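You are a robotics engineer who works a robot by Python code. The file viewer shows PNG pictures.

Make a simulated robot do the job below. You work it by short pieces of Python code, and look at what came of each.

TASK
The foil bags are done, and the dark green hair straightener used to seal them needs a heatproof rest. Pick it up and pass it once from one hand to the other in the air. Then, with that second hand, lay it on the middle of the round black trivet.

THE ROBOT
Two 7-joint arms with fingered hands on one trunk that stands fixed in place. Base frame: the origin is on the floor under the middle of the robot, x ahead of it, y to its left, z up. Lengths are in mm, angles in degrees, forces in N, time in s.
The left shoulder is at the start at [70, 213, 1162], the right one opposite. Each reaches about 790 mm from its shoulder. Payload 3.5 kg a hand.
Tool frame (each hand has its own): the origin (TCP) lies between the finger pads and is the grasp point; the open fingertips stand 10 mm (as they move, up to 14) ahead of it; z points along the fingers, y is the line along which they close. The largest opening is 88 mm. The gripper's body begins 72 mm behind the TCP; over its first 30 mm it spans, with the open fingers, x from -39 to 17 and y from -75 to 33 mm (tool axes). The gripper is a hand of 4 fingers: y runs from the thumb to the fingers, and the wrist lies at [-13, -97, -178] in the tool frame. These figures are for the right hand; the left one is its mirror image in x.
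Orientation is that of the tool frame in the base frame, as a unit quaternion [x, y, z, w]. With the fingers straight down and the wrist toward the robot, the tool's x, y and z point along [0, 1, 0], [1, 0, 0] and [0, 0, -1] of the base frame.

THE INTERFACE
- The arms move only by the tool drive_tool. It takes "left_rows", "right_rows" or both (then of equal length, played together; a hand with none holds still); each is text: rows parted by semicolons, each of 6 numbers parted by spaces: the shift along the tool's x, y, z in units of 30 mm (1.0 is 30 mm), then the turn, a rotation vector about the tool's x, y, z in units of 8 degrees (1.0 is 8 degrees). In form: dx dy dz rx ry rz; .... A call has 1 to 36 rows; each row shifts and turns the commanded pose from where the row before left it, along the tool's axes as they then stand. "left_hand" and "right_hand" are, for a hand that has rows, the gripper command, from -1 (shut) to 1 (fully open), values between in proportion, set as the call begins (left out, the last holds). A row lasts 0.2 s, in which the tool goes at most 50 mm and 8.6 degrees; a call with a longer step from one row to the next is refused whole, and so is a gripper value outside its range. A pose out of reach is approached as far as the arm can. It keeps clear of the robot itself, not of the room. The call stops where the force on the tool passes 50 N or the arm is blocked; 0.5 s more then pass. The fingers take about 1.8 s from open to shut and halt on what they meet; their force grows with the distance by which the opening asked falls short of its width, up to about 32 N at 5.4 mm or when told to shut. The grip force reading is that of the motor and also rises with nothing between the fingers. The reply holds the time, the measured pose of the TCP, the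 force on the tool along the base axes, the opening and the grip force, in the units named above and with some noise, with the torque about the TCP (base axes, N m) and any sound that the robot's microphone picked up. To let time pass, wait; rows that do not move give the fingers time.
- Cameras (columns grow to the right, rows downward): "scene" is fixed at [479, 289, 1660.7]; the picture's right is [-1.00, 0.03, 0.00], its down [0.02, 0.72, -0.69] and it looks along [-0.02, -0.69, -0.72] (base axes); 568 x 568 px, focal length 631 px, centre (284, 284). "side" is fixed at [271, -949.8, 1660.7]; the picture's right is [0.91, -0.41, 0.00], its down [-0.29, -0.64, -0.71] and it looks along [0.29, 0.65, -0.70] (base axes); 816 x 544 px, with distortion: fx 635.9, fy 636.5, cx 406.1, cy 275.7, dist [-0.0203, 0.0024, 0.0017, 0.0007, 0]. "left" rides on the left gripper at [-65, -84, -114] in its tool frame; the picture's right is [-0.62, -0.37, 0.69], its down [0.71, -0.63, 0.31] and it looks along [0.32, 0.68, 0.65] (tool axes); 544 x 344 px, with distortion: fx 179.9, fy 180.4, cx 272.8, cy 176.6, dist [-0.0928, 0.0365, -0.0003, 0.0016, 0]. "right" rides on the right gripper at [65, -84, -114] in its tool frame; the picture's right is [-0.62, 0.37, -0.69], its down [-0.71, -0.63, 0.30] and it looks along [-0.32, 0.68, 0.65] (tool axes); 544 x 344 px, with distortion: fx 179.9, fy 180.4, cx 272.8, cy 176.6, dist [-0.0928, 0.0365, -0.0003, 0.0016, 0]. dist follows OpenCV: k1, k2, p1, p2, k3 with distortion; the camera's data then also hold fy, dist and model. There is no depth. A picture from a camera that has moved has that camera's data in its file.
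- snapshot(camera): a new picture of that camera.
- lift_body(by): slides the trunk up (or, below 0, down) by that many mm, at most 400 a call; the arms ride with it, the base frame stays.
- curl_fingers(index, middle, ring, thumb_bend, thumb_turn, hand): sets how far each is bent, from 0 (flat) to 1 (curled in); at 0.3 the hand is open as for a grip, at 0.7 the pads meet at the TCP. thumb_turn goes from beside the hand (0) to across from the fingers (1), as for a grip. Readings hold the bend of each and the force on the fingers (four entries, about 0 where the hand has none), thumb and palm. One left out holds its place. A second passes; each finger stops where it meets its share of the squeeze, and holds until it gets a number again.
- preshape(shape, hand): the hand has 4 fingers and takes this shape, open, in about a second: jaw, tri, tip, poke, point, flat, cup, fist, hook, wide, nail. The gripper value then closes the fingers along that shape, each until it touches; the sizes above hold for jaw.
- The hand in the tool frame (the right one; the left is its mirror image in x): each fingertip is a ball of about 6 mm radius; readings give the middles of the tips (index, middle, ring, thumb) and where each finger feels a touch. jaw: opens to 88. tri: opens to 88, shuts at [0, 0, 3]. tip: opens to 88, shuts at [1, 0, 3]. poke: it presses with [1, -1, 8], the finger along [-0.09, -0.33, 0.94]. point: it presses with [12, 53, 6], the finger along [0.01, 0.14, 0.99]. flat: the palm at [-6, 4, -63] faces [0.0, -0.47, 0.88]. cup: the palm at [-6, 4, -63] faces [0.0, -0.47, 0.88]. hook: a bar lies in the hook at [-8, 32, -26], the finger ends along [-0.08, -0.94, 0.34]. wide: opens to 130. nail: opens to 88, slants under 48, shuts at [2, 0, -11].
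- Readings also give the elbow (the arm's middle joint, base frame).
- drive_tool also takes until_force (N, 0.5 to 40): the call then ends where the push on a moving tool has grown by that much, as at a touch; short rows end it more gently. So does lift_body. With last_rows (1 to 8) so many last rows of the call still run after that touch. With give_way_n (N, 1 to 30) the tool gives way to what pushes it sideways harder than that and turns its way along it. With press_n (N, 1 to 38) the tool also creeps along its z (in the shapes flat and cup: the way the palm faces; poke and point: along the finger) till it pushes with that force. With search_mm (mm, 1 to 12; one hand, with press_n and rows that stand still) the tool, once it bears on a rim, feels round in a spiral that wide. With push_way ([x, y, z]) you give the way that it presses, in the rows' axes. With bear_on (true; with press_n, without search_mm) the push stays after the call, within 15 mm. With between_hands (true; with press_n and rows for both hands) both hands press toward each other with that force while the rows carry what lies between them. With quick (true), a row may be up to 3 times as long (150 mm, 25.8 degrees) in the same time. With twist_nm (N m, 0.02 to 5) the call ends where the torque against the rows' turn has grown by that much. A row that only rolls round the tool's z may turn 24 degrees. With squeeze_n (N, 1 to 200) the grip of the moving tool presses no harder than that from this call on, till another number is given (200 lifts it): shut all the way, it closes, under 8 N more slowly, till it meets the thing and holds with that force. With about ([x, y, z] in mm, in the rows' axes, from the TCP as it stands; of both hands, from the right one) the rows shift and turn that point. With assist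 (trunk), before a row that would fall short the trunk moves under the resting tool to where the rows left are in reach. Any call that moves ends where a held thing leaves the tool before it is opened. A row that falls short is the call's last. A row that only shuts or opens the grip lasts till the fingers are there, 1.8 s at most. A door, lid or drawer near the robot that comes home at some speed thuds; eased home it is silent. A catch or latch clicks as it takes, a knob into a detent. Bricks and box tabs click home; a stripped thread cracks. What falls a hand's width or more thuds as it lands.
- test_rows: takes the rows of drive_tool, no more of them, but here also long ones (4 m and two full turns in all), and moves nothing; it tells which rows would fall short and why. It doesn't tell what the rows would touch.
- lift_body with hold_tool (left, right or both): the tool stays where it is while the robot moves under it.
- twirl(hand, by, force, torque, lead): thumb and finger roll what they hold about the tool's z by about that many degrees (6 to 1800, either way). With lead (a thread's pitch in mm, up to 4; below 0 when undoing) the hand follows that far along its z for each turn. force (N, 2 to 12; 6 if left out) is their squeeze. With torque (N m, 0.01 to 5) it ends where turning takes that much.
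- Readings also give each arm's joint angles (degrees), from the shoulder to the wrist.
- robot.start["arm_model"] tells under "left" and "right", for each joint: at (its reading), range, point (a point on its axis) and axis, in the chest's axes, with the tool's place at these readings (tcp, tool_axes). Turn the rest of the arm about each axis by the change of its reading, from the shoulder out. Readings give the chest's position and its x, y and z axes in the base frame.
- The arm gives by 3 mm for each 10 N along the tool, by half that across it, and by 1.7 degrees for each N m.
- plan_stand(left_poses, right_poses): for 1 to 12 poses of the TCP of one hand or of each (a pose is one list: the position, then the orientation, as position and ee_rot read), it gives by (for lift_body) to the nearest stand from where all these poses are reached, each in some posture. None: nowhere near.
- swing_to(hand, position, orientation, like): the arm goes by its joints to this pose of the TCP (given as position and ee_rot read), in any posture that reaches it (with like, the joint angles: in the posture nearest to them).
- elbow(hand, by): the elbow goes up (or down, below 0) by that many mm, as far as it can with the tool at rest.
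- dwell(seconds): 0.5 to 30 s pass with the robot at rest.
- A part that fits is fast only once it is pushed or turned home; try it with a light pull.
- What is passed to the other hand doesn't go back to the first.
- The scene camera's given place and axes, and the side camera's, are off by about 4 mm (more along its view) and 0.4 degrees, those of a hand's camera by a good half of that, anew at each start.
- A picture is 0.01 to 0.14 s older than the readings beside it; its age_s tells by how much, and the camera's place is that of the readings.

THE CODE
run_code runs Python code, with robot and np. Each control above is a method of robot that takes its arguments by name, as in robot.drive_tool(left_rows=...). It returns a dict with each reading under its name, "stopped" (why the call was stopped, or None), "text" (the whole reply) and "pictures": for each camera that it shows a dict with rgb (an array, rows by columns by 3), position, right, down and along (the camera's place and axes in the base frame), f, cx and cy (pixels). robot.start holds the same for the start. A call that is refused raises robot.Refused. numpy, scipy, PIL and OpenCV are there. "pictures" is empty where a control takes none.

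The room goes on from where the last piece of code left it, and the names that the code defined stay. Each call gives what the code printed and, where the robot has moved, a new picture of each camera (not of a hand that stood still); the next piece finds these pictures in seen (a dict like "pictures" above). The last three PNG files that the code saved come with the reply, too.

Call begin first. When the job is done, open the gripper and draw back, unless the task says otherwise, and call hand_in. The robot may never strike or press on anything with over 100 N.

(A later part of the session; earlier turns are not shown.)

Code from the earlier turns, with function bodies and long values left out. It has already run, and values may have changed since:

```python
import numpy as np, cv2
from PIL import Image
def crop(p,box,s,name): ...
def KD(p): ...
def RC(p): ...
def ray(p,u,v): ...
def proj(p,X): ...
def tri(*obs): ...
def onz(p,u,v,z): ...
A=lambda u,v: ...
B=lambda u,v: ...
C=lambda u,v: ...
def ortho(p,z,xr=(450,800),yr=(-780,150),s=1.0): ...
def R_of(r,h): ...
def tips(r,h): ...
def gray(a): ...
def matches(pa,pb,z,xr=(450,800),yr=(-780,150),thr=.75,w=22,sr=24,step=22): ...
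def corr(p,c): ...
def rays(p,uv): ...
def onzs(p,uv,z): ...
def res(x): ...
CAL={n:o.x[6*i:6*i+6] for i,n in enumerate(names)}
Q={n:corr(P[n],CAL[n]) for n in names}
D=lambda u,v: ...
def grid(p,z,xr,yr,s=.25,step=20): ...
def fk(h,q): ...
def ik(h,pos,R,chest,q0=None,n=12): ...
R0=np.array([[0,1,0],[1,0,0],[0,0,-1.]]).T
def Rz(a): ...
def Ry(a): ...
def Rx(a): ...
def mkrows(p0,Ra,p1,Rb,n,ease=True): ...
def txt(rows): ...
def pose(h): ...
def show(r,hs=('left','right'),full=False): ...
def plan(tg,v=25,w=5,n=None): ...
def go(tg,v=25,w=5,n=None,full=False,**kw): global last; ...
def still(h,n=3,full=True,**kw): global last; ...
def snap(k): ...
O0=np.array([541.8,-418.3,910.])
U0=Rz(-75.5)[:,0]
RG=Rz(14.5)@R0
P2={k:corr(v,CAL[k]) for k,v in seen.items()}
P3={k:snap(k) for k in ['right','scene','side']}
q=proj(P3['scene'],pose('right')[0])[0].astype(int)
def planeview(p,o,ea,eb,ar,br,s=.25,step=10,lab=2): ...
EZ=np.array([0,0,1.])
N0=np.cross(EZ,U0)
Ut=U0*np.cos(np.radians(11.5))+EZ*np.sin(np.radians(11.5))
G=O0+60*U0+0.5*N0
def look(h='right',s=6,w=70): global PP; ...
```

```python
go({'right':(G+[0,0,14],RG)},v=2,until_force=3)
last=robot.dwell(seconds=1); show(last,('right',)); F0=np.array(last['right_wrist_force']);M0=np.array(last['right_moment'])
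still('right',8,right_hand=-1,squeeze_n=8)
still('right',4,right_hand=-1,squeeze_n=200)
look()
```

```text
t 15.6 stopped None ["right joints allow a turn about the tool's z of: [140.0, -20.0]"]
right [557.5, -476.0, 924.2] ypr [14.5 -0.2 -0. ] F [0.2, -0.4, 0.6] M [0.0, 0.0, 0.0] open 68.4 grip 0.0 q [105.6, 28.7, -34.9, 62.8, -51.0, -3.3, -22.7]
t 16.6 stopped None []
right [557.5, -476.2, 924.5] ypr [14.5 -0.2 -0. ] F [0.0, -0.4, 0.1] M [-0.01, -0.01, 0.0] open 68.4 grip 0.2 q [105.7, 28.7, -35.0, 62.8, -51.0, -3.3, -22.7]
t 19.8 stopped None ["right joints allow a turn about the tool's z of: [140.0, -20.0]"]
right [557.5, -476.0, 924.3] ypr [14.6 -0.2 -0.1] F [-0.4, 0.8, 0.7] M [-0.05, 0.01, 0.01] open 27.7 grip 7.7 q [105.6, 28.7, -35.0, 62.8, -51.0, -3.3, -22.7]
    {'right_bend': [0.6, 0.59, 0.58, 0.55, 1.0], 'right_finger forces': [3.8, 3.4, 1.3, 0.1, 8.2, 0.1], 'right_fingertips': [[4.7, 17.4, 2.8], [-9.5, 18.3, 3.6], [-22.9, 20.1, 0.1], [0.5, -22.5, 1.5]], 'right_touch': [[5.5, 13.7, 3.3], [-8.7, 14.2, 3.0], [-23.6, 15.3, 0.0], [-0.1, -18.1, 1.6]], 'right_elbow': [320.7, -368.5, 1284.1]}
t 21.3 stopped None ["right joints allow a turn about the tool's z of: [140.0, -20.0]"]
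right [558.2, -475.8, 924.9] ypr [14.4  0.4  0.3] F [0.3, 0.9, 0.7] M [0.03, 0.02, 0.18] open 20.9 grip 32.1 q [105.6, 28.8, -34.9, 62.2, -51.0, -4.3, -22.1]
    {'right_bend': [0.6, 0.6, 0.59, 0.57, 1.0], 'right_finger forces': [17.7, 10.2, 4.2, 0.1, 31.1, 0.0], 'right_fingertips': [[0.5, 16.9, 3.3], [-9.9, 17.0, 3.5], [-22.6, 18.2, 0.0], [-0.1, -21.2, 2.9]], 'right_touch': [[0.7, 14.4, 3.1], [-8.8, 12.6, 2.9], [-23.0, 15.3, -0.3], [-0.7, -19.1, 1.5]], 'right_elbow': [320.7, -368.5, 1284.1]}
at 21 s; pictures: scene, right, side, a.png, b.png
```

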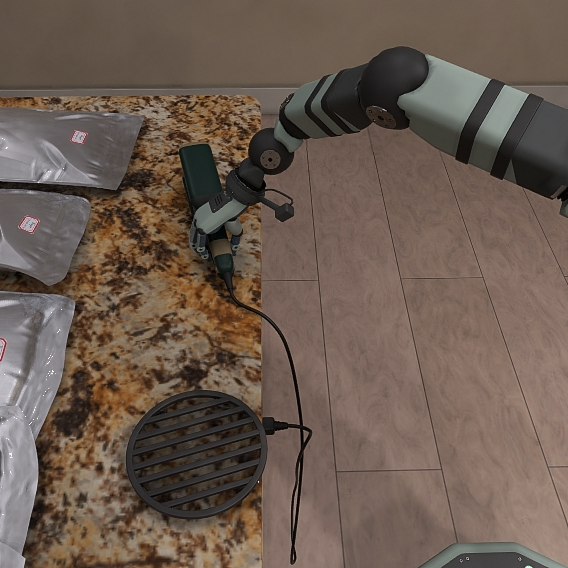

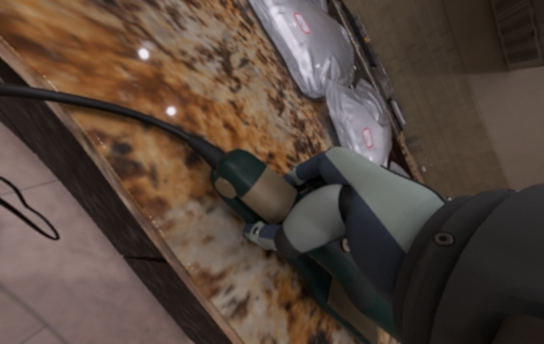

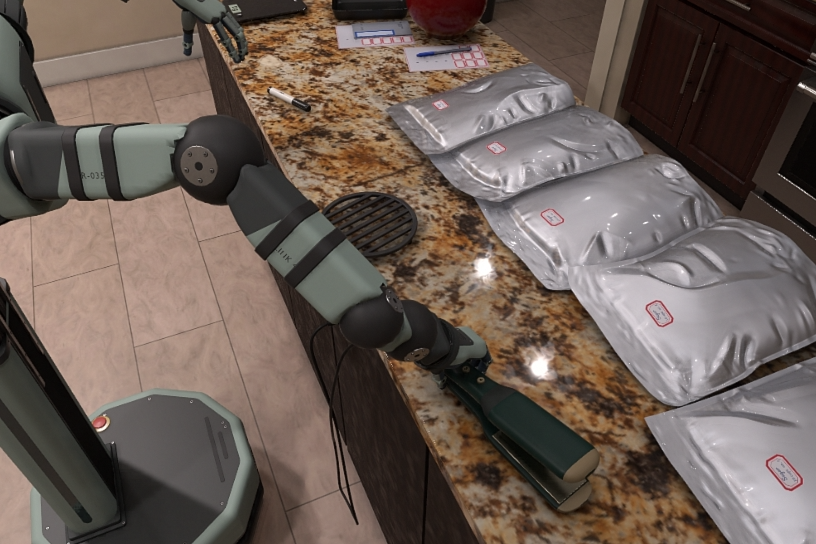

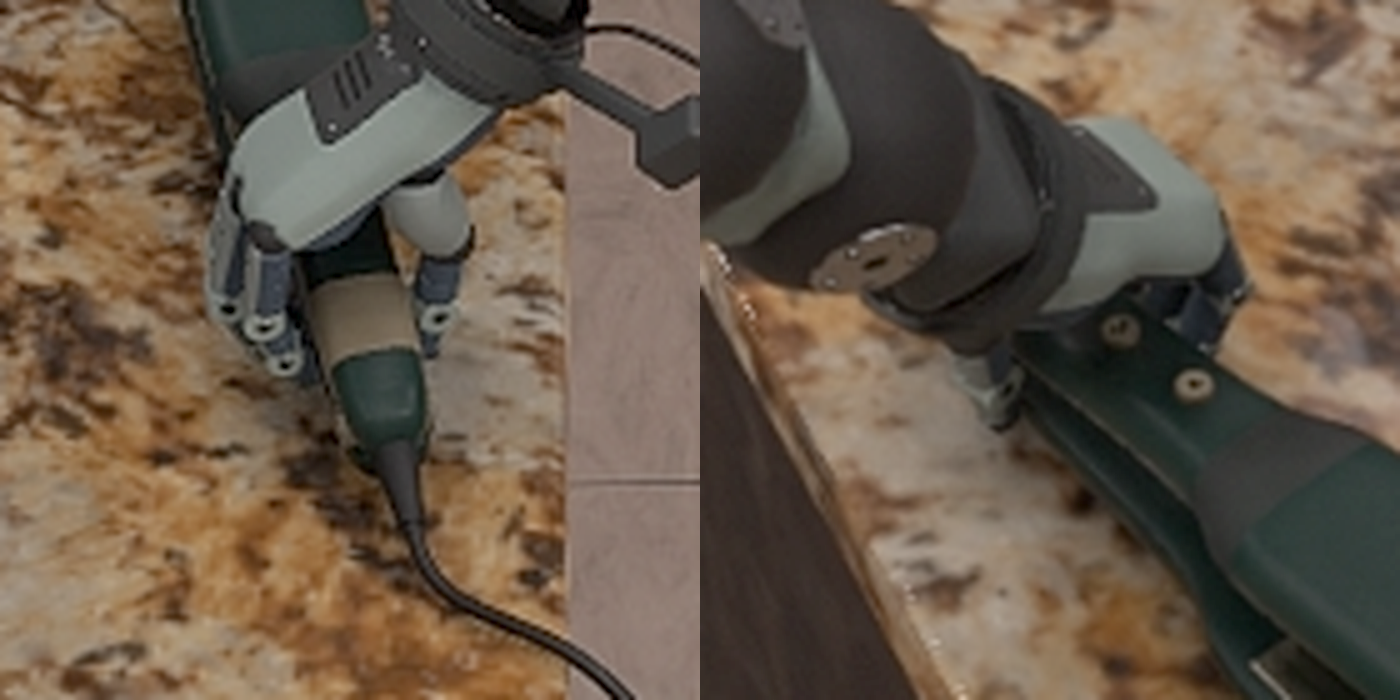

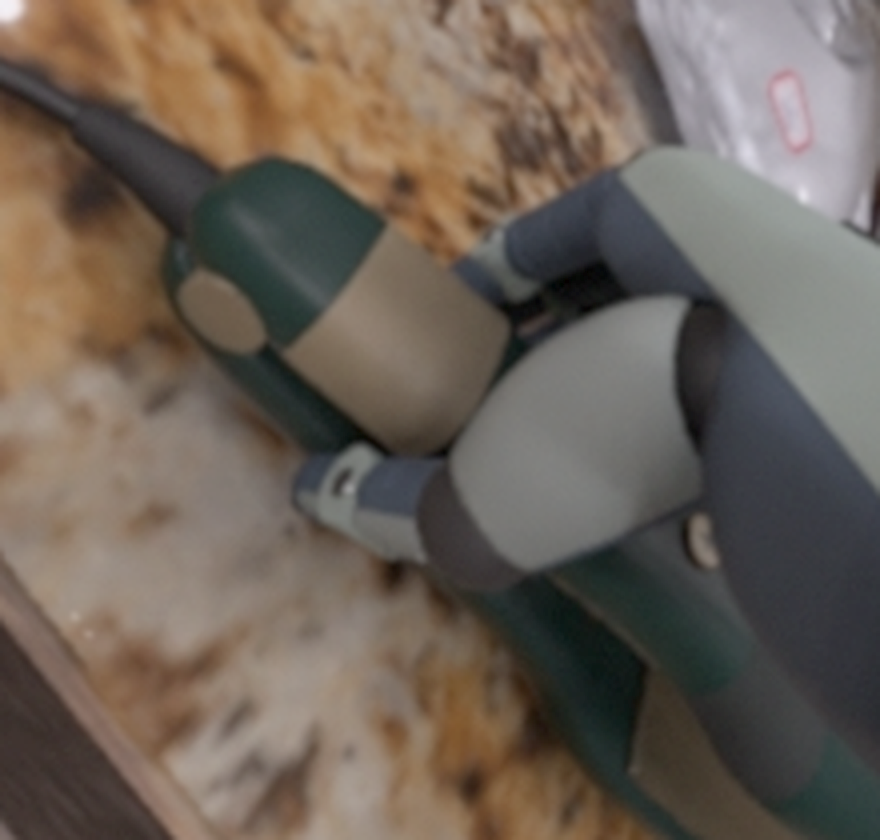

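```python
PG=PP
p,R=pose('right')
go({'right':(p+[0,0,15],R)},v=2.5,full=True)
last=robot.dwell(seconds=1.5); show(last,('right',),True)
look()
```

```text
t 22.9 stopped None ["right joints allow a turn about the tool's z of: [140.0, -20.0]"]
right [557.2, -475.8, 939.1] ypr [14.1  0.3  0.2] F [0.0, -0.3, -3.1] M [0.08, -0.03, 0.05] open 20.9 grip 31.9 q [108.3, 27.2, -38.1, 64.1, -52.9, -4.2, -20.7]
    {'right_bend': [0.6, 0.6, 0.6, 0.55, 1.0], 'right_finger forces': [17.6, 9.5, 3.3, 0.0, 30.6, 0.0], 'right_fingertips': [[2.4, 17.7, 3.4], [-9.5, 16.6, 3.2], [-23.9, 18.1, -0.1], [-0.1, -21.2, 2.9]], 'right_touch': [[3.0, 14.1, 3.1], [-9.0, 14.3, 3.2], [-23.1, 14.2, 0.3], [-0.2, -18.1, 2.1]], 'right_elbow': [315.8, -367.5, 1295.9]}
t 24.5 stopped None []
right [557.2, -475.7, 938.9] ypr [14.1  0.3  0.2] F [0.0, 1.5, -2.4] M [0.09, -0.02, 0.02] open 20.9 grip 32.1 q [108.3, 27.2, -38.1, 64.1, -52.8, -4.1, -20.7]
    {'right_bend': [0.6, 0.6, 0.6, 0.55, 1.0], 'right_finger forces': [17.6, 9.6, 3.4, 0.0, 30.8, 0.0], 'right_fingertips': [[2.4, 17.7, 3.4], [-9.5, 16.6, 3.2], [-23.9, 18.1, -0.1], [-0.1, -21.2, 2.9]], 'right_touch': [[3.4, 14.4, 2.6], [-8.5, 13.8, 2.4], [-22.9, 14.1, 0.6], [0.3, -18.0, 2.3]], 'right_elbow': [318.8, -361.4, 1296.1]}
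at 25 s; pictures: scene, right, side, a.png, b.png
```

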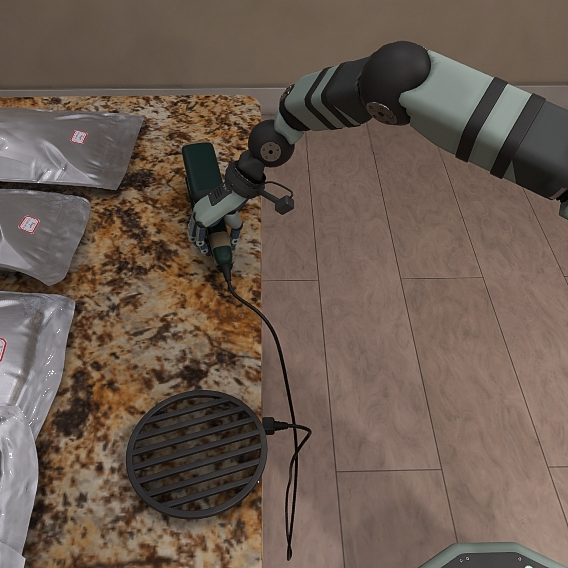

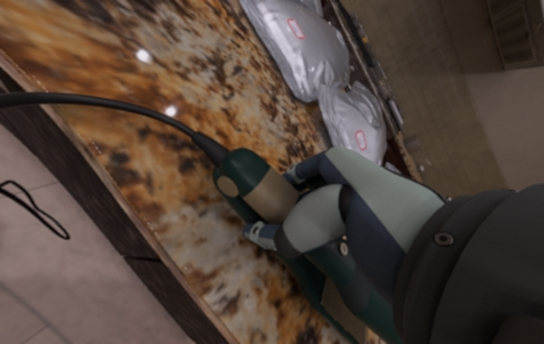

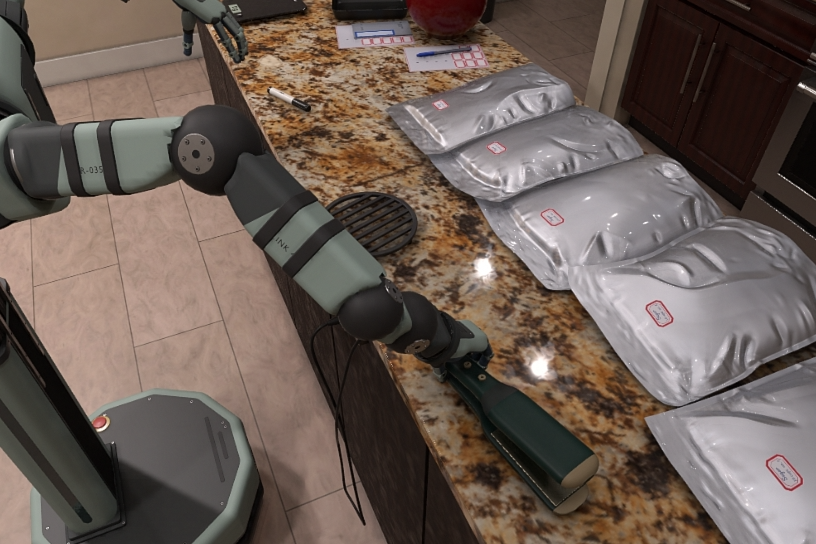

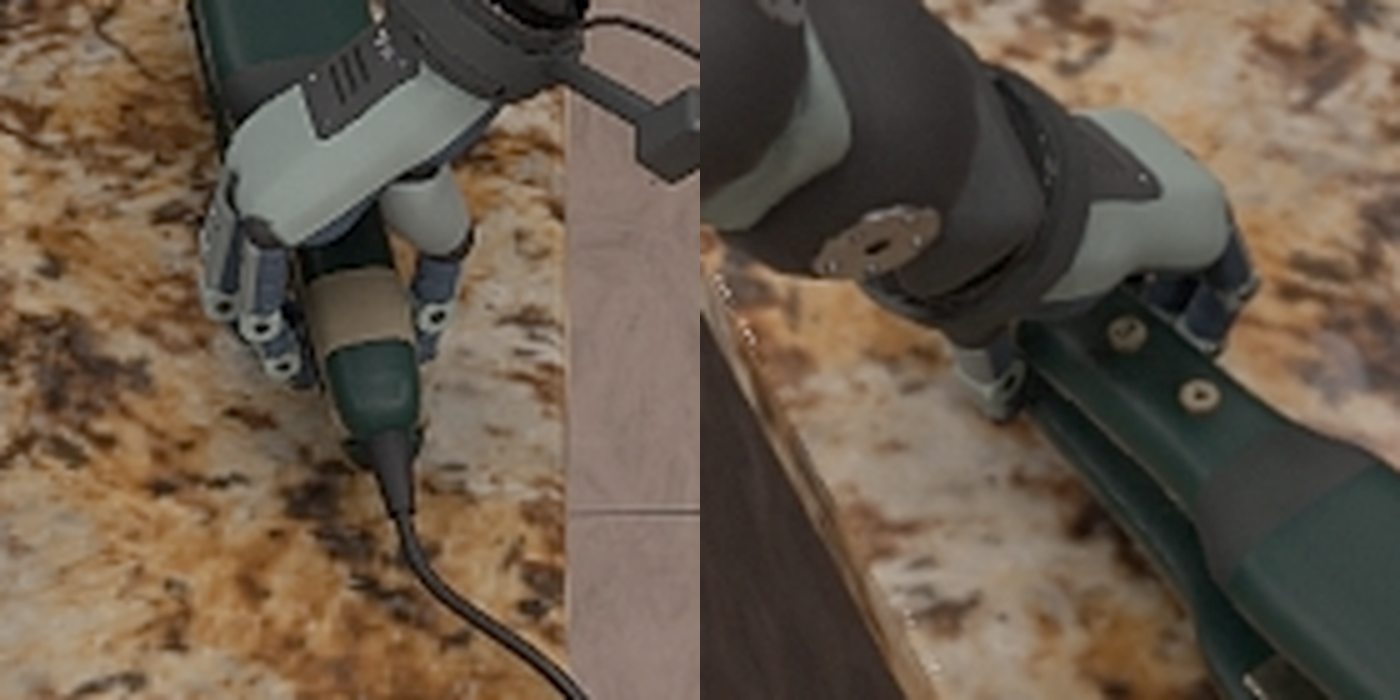

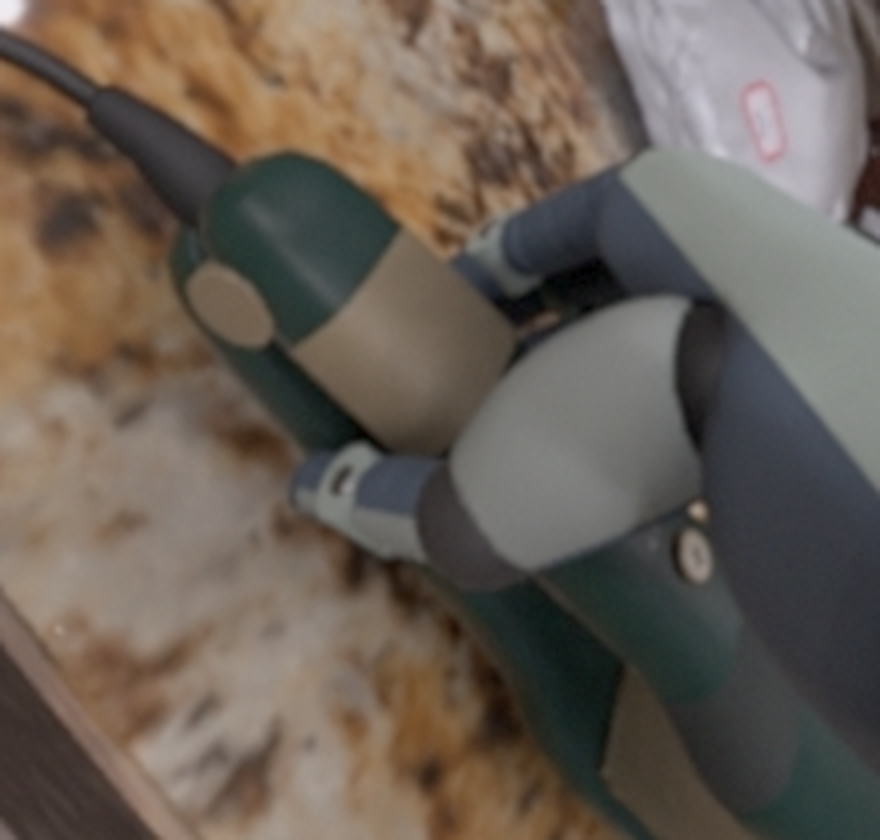

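```python
p,R=pose('right')
for dz in (7,15):
    go({'right':(p+[0,0,dz],R)},v=2.5)
    last=robot.dwell(seconds=1.0); show(last,('right',),True)
look()
```

```text
t 27.0 stopped None ["right joints allow a turn about the tool's z of: [150.0, -20.0]"]
right [557.3, -476.3, 946.6] ypr [14.   0.3  0.2] F [0.0, -0.2, -4.5] M [0.08, -0.02, -0.01] open 20.8 grip 32.1 q [109.5, 26.8, -38.7, 64.9, -53.0, -4.6, -20.6]
t 28.0 stopped None []
right [557.3, -476.0, 946.7] ypr [14.1  0.3  0.2] F [0.0, 0.4, -3.4] M [0.09, 0.02, 0.06] open 20.5 grip 31.9 q [109.5, 26.9, -38.7, 64.9, -53.1, -4.6, -20.7]
    {'right_bend': [0.6, 0.6, 0.6, 0.59, 1.0], 'right_finger forces': [17.4, 10.6, 3.4, 0.2, 31.8, 0.0], 'right_fingertips': [[2.5, 17.1, 2.8], [-11.6, 17.3, 3.5], [-23.9, 18.1, -0.1], [-0.9, -20.5, 1.7]], 'right_touch': [[1.6, 13.6, 3.3], [-12.0, 14.7, 3.2], [-24.7, 14.0, 0.9], [-0.2, -17.8, 2.1]], 'right_elbow': [313.2, -361.1, 1303.3]}
t 28.9 stopped None ["right joints allow a turn about the tool's z of: [150.0, -20.0]"]
right [557.5, -475.4, 953.2] ypr [14.   0.4  0.5] F [-1.0, 0.0, -2.5] M [0.1, 0.01, -0.03] open 20.6 grip 31.8 q [110.7, 26.4, -39.3, 65.8, -53.1, -4.9, -20.6]
t 29.9 stopped None []
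right [557.6, -475.4, 953.3] ypr [14.1  0.3  0.4] F [-0.5, 0.5, -3.3] M [0.07, 0.01, -0.05] open 20.6 grip 32.1 q [110.7, 26.4, -39.3, 65.8, -53.2, -4.9, -20.6]
    {'right_bend': [0.6, 0.6, 0.59, 0.6, 1.0], 'right_finger forces': [17.6, 10.4, 3.0, 0.0, 32.2, 0.1], 'right_fingertips': [[2.5, 17.1, 2.8], [-10.2, 17.9, 2.6], [-23.9, 18.1, -0.1], [-0.9, -20.5, 1.7]], 'right_touch': [[2.4, 14.0, 3.0], [-10.0, 14.1, 2.3], [-23.9, 14.7, 1.1], [-2.2, -17.4, 2.3]], 'right_elbow': [316.3, -362.8, 1307.2]}
at 30 s; pictures: scene, right, side, a.png, b.png
```

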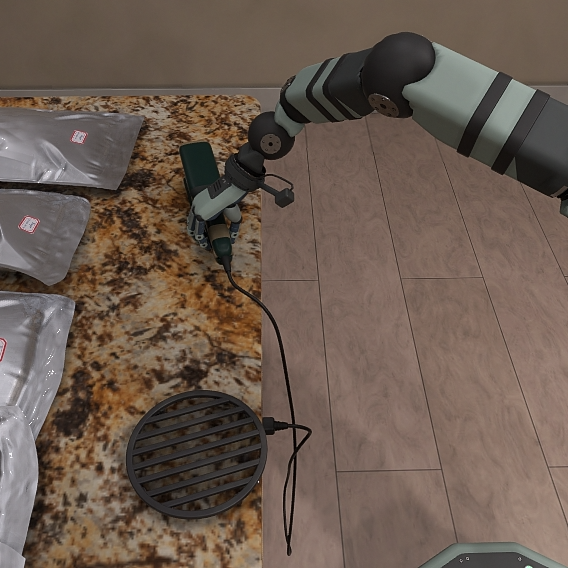

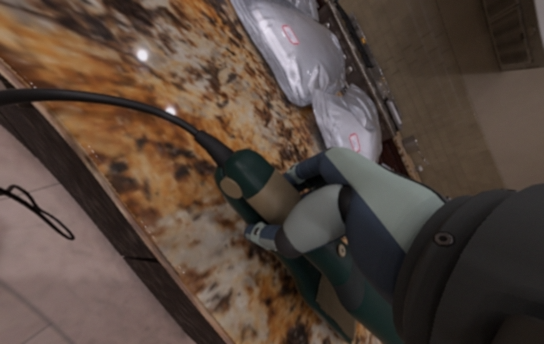

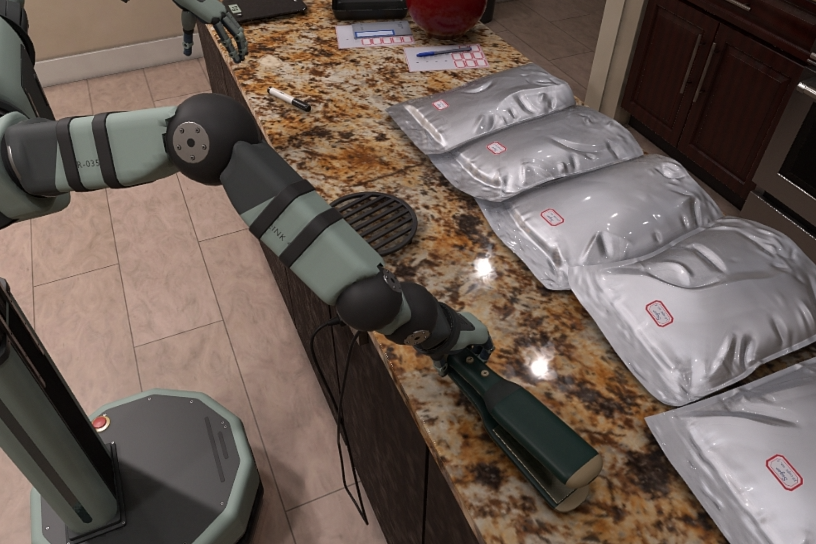

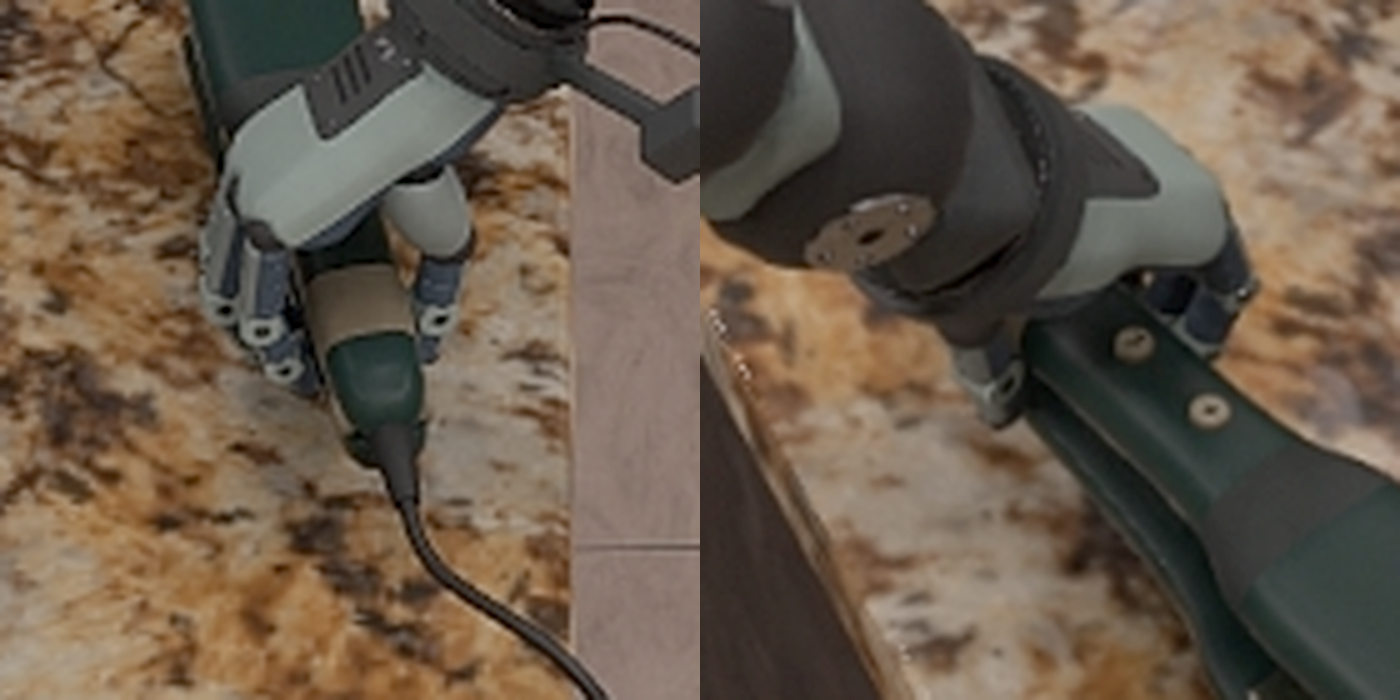

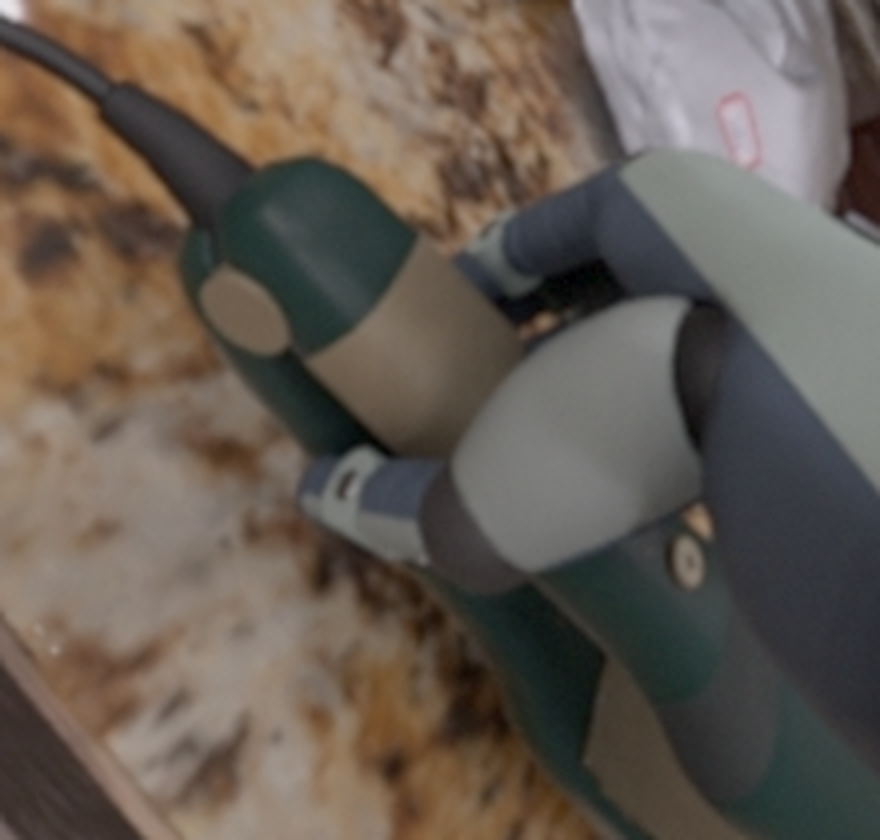

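```python
p,R=pose('right')
go({'right':(np.r_[p[:2],932],RG)},v=3)
go({'right':(np.r_[p[:2],923.5],RG)},v=1.5,until_force=5)
last=robot.dwell(seconds=.6); show(last,('right',),True)
```

```text
t 31.9 stopped None ["right joints allow a turn about the tool's z of: [140.0, -20.0]"]
right [556.6, -476.8, 932.6] ypr [14.6  0.  -0.3] F [0.4, -0.2, -0.6] M [-0.04, -0.05, 0.04] open 20.6 grip 31.5 q [107.4, 27.2, -37.7, 64.4, -52.4, -2.9, -21.8]
t 33.6 stopped None ["right joints allow a turn about the tool's z of: [140.0, -20.0]"]
right [558.6, -475.3, 925.0] ypr [14.5 -0.   0.2] F [-0.4, -0.6, -0.5] M [-0.09, 0.0, 0.03] open 20.9 grip 32.2 q [105.8, 27.7, -36.5, 62.8, -52.2, -2.9, -21.4]
t 34.3 stopped None []
right [558.6, -475.3, 925.0] ypr [14.5 -0.   0.2] F [-0.8, -2.0, -0.6] M [-0.08, 0.02, 0.02] open 20.9 grip 32.3 q [105.8, 27.7, -36.5, 62.8, -52.2, -2.9, -21.4]
    {'right_bend': [0.6, 0.6, 0.59, 0.6, 1.0], 'right_finger forces': [16.7, 10.3, 4.7, 0.0, 32.1, 0.0], 'right_fingertips': [[2.5, 17.1, 2.8], [-9.0, 17.8, 3.3], [-23.9, 18.1, -0.1], [-0.9, -20.5, 1.7]], 'right_touch': [[2.4, 14.1, 3.7], [-10.0, 14.1, 3.1], [-24.6, 14.3, -1.3], [-0.8, -17.8, 2.5]], 'right_elbow': [319.0, -366.8, 1283.5]}
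at 34 s; pictures: scene, right, side
```

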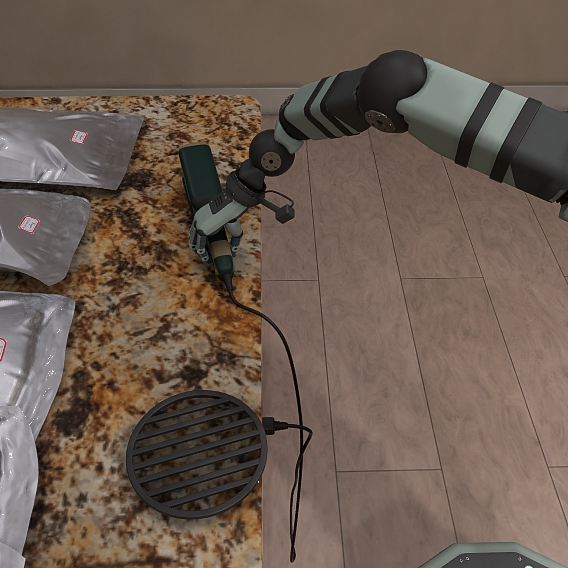

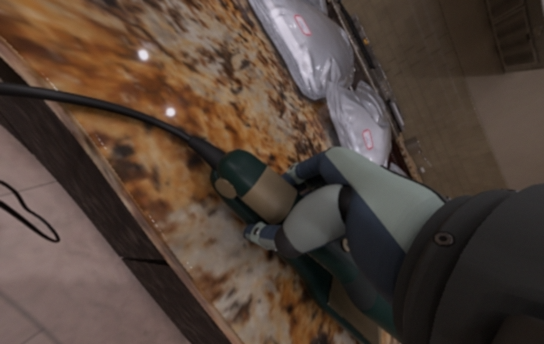

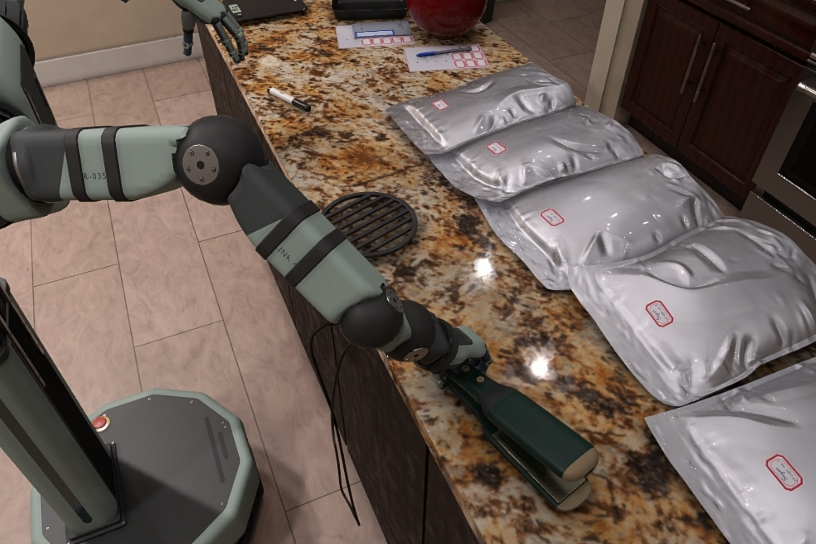

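```python
still('right',6,right_hand=0.65)
p,R=pose('right')
go({'right':(p+[0,0,90],RG)},v=15)
PP={k:snap(k) for k in ['scene','side','right']}
Image.fromarray(np.vstack([planeview(p,O0+EZ*24,Ut,N0,(-20,310),(-45,45)) for p in (PP['scene'],PP['right'],PP['side'])])).save('b.png')
```

```text
t 37.0 stopped None ["right joints allow a turn about the tool's z of: [140.0, -20.0]"]
right [558.0, -474.9, 922.5] ypr [14.5 -0.   0.2] F [0.1, 0.2, 0.6] M [0.04, 0.03, 0.0] open 73.5 grip 0.0 q [105.6, 27.8, -36.3, 62.6, -52.2, -2.9, -21.3]
    {'right_bend': [0.36, 0.37, 0.37, 0.37, 0.98], 'right_finger forces': [0.0, 0.0, 0.0, 0.0, 0.0, 0.0], 'right_fingertips': [[5.2, 43.3, 4.0], [-10.3, 41.7, 3.3], [-22.3, 43.0, 0.2], [-0.2, -43.2, 1.6]], 'right_elbow': [319.6, -365.8, 1284.8]}
t 38.8 stopped None ["right joints allow a turn about the tool's z of: [150.0, -20.0]"]
right [557.4, -474.4, 1013.8] ypr [14.5 -0.1  0.2] F [0.5, 0.4, 0.2] M [0.0, 0.01, -0.02] open 73.5 grip 0.1 q [119.4, 24.6, -43.2, 69.0, -55.3, -9.7, -19.9]
at 39 s; pictures: scene, right, side, b.png
```

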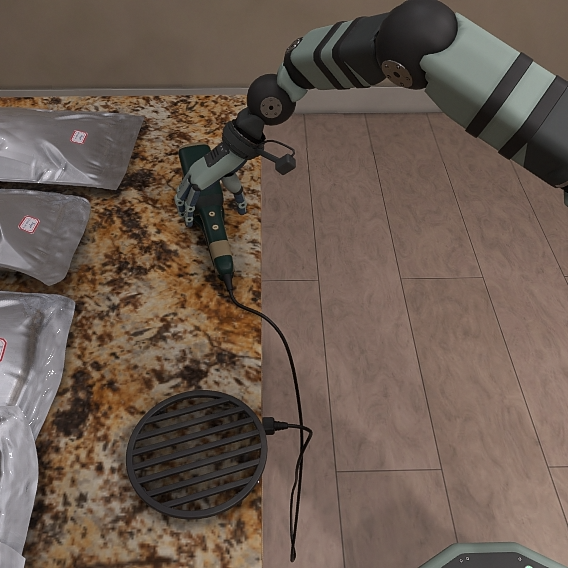

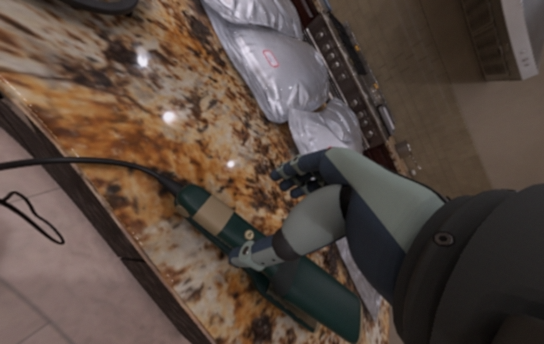

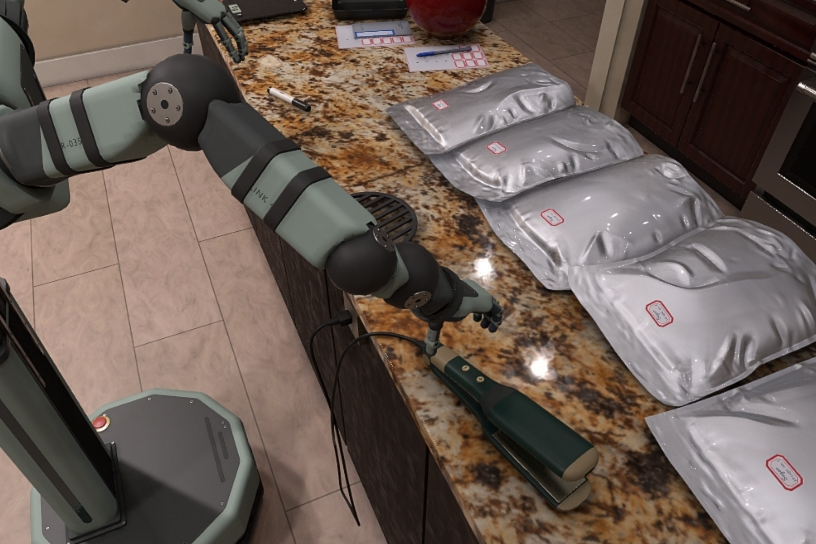

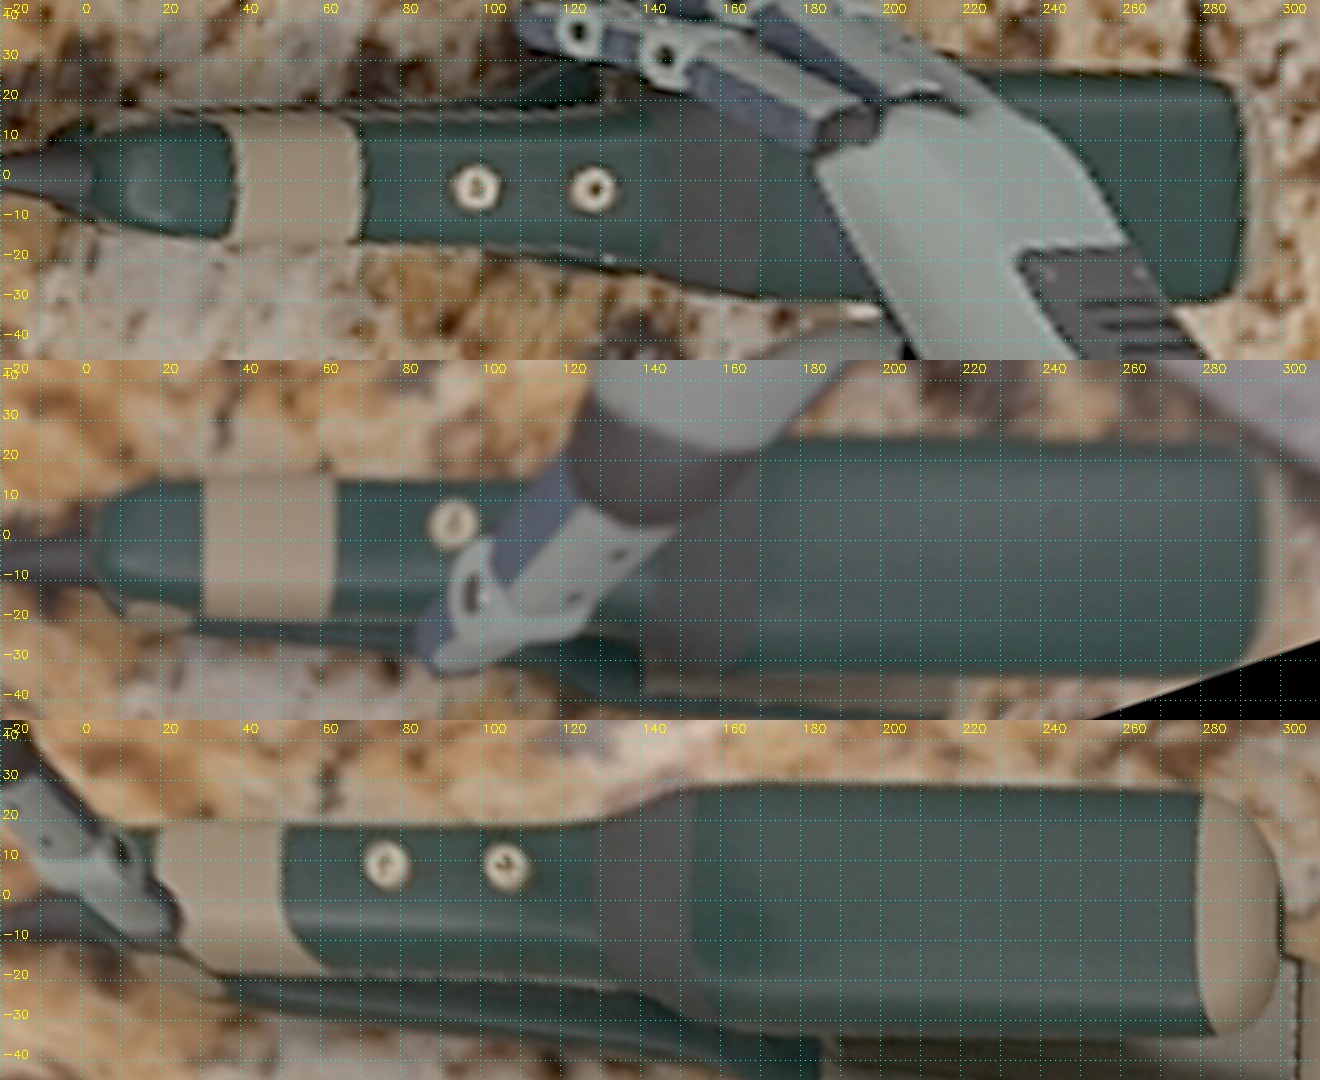

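```python
U1=Rz(-76.3)[:,0]; N1=np.cross(EZ,U1); RG=Rz(13.7)@R0
G=O0+120*U1+1.5*N1
go({'right':(G+[0,0,100],RG)},v=15)
go({'right':(G+[0,0,40],RG)},v=12,until_force=3)
go({'right':(G+[0,0,15],RG)},v=4,until_force=3,full=True)
print(G)
look()
```

```text
t 40.2 stopped None ["right joints allow a turn about the tool's z of: [130.0, 0.0]"]
right [573.4, -534.7, 1008.8] ypr [13.6 -0.1 -0.3] F [1.0, -0.2, 0.3] M [0.04, -0.02, -0.03] open 73.5 grip 0.1 q [110.4, 38.1, -34.0, 42.9, -55.4, -22.0, -13.9]
t 43.2 stopped None ["right joints allow a turn about the tool's z of: [130.0, 0.0]"]
right [571.1, -535.4, 951.2] ypr [13.6 -0.2 -0.3] F [-0.2, 0.2, 0.1] M [-0.03, 0.0, -0.01] open 73.5 grip 0.0 q [100.5, 39.7, -28.2, 39.2, -53.0, -18.2, -16.0]
t 45.1 stopped None ["right joints allow a turn about the tool's z of: [120.0, 0.0]"]
right [571.7, -534.1, 924.3] ypr [13.8  0.3  0.5] F [0.1, 0.4, 0.3] M [-0.03, 0.0, 0.0] open 73.5 grip 0.1 q [93.3, 41.7, -21.3, 32.3, -51.9, -20.6, -15.4]
    {'right_bend': [0.36, 0.37, 0.37, 0.37, 0.98], 'right_finger forces': [0.1, 0.0, 0.1, 0.0, 0.0, 0.0], 'right_fingertips': [[5.2, 43.3, 4.0], [-10.3, 41.7, 3.3], [-22.3, 43.0, 0.2], [-0.2, -43.2, 1.6]], 'right_elbow': [286.3, -417.6, 1223.8]}
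[ 571.7 -534.5  910. ]
at 45 s; pictures: scene, right, side, a.png, b.png
```

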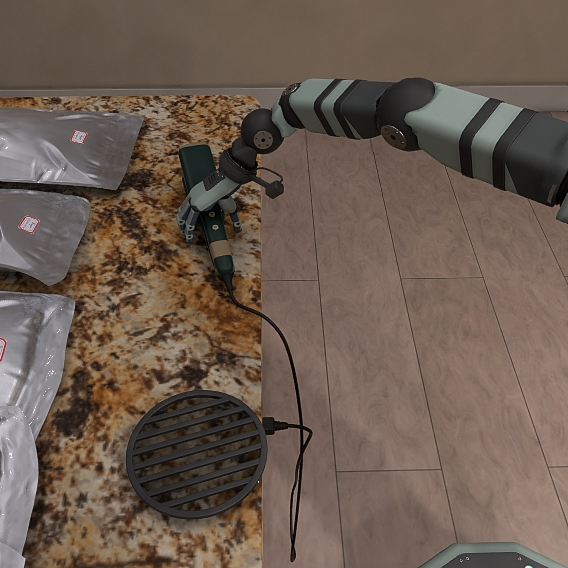

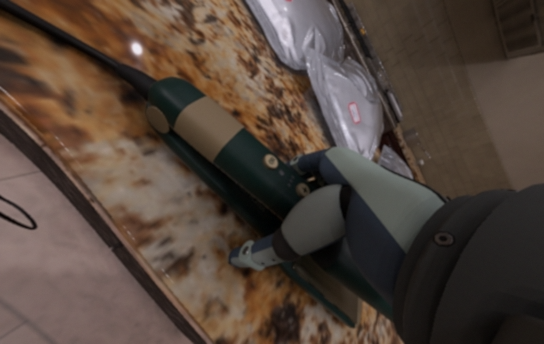

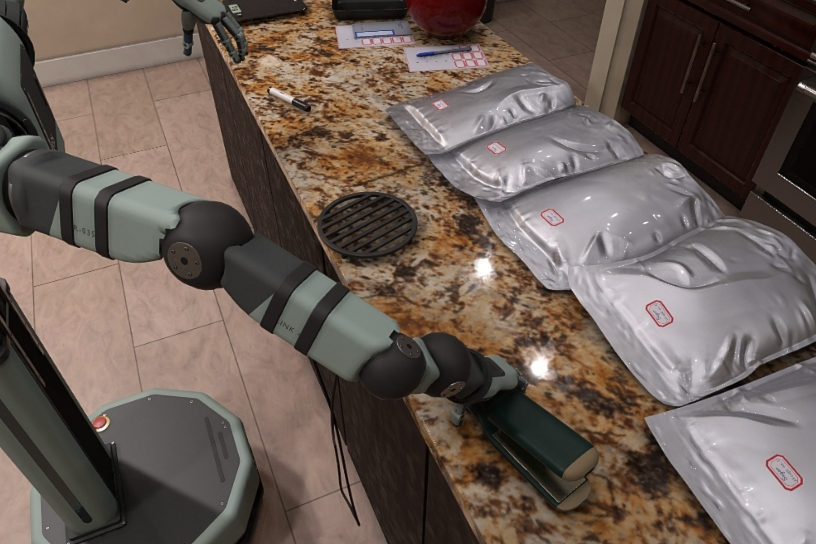

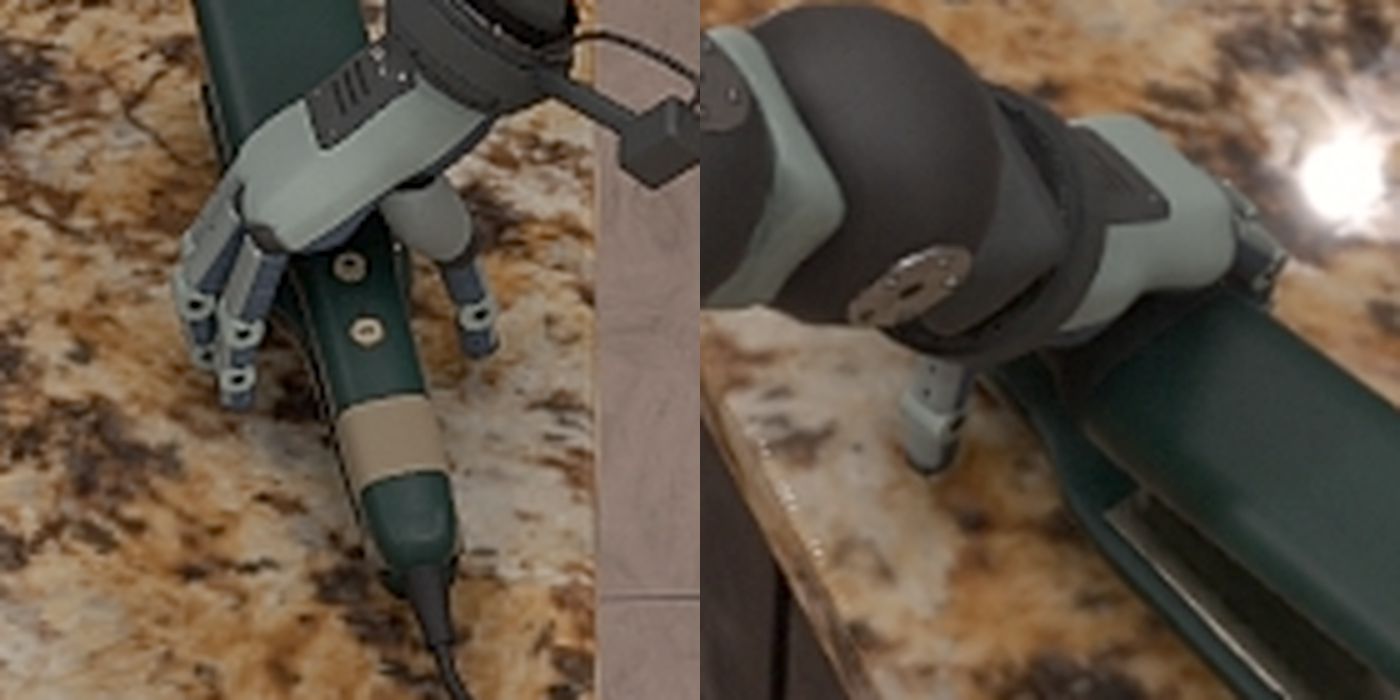

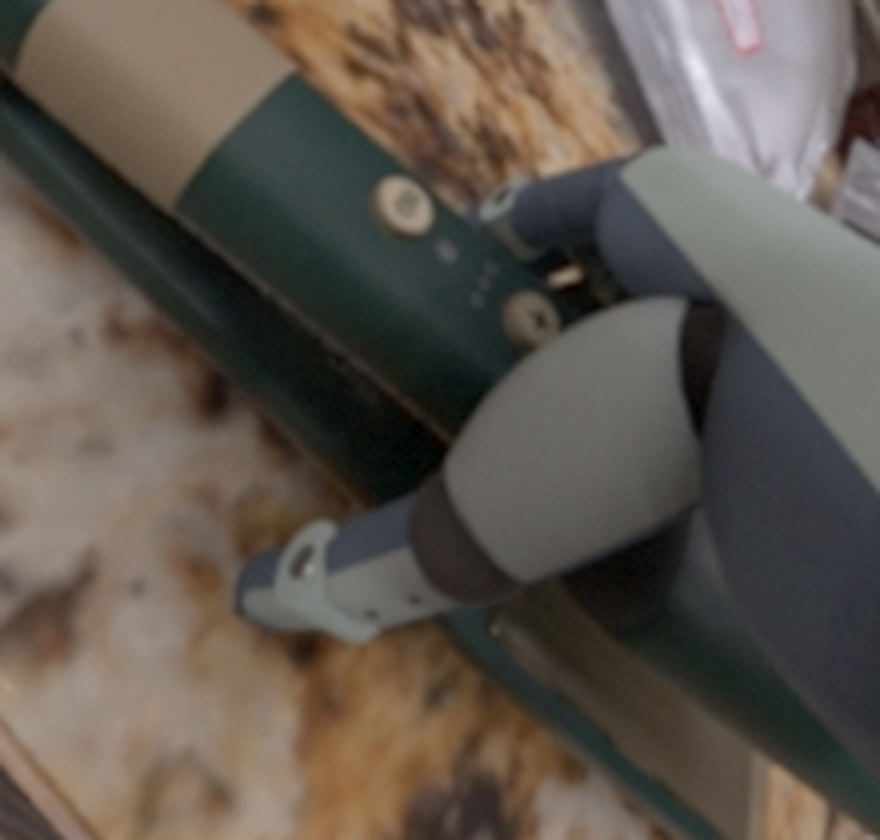

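```python
PH=PP
still('right',8,right_hand=-1,squeeze_n=8)
still('right',4,right_hand=-1,squeeze_n=200)
p,R=pose('right')
go({'right':(p+[0,0,16],R)},v=2.5,full=True)
last=robot.dwell(seconds=2); show(last,('right',),True)
look()
```

```text
t 48.3 stopped None ["right joints allow a turn about the tool's z of: [120.0, 0.0]"]
right [571.8, -533.9, 924.2] ypr [13.8  0.3  0.5] F [-0.3, 0.4, -0.1] M [0.0, -0.01, 0.03] open 30.1 grip 8.2 q [93.3, 41.7, -21.4, 32.3, -51.9, -20.5, -15.4]
    {'right_bend': [0.58, 0.57, 0.53, 0.55, 1.0], 'right_finger forces': [4.3, 3.0, 0.9, 0.0, 7.9, 0.0], 'right_fingertips': [[5.5, 19.1, 3.1], [-9.4, 20.3, 4.4], [-23.5, 24.8, 0.4], [0.0, -24.2, 3.2]], 'right_touch': [[5.2, 15.6, 3.2], [-11.0, 16.2, 3.4], [-24.5, 20.7, 0.3], [-0.2, -20.6, 1.8]], 'right_elbow': [286.3, -417.6, 1223.8]}
t 49.2 stopped None ["right joints allow a turn about the tool's z of: [120.0, 0.0]"]
right [571.6, -534.0, 924.1] ypr [14.   0.3  0.5] F [0.5, 0.0, -0.4] M [0.01, 0.02, 0.04] open 22.5 grip 32.2 q [93.2, 41.7, -21.3, 32.2, -52.0, -20.6, -15.5]
    {'right_bend': [0.58, 0.57, 0.54, 0.55, 1.0], 'right_finger forces': [16.8, 10.2, 3.4, 0.0, 30.4, 0.0], 'right_fingertips': [[5.6, 19.1, 2.6], [-9.4, 19.9, 4.8], [-23.5, 24.8, 0.4], [0.2, -22.3, 3.5]], 'right_touch': [[5.5, 15.6, 3.1], [-8.7, 15.6, 3.2], [-23.5, 20.9, 0.1], [-0.7, -19.2, 1.9]], 'right_elbow': [285.1, -416.0, 1223.7]}
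t 51.1 stopped None ["right joints allow a turn about the tool's z of: [130.0, 0.0]"]
right [570.2, -534.7, 940.1] ypr [14.   0.3  0.5] F [-0.2, 0.6, -3.2] M [0.08, -0.03, 0.12] open 22.1 grip 32.1 q [97.4, 40.9, -24.8, 35.5, -52.9, -20.3, -15.3]
    {'right_bend': [0.63, 0.63, 0.58, 0.59, 1.0], 'right_finger forces': [24.4, 7.2, 1.6, 0.0, 28.6, 0.0], 'right_fingertips': [[0.1, 15.0, 2.7], [-9.7, 15.6, 2.1], [-23.3, 19.9, -0.4], [1.6, -14.5, 1.1]], 'right_touch': [[0.2, 18.5, -6.3], [-8.9, 15.8, -1.7], [-23.1, 16.0, -2.9], [-0.5, -11.8, -3.2]], 'right_elbow': [288.7, -412.3, 1238.0]}
t 53.2 stopped None []
right [570.0, -534.8, 939.9] ypr [13.8  0.3  0.8] F [-0.4, 0.3, -3.3] M [0.13, 0.0, 0.03] open 20.9 grip 32.1 q [97.3, 41.1, -24.6, 35.4, -53.0, -20.4, -15.2]
    {'right_bend': [0.63, 0.63, 0.58, 0.59, 1.0], 'right_finger forces': [16.9, 6.9, 5.5, 0.0, 29.2, 0.0], 'right_fingertips': [[4.1, 14.1, 1.7], [-8.6, 14.9, 3.8], [-23.3, 20.0, -0.9], [0.9, -15.6, 1.3]], 'right_touch': [[5.3, 21.2, -9.9], [-9.1, 15.5, -1.4], [-24.4, 18.4, -1.8], [0.6, -12.1, -2.6]], 'right_elbow': [287.1, -418.1, 1237.7]}
at 53 s; pictures: scene, right, side, a.png, b.png
```

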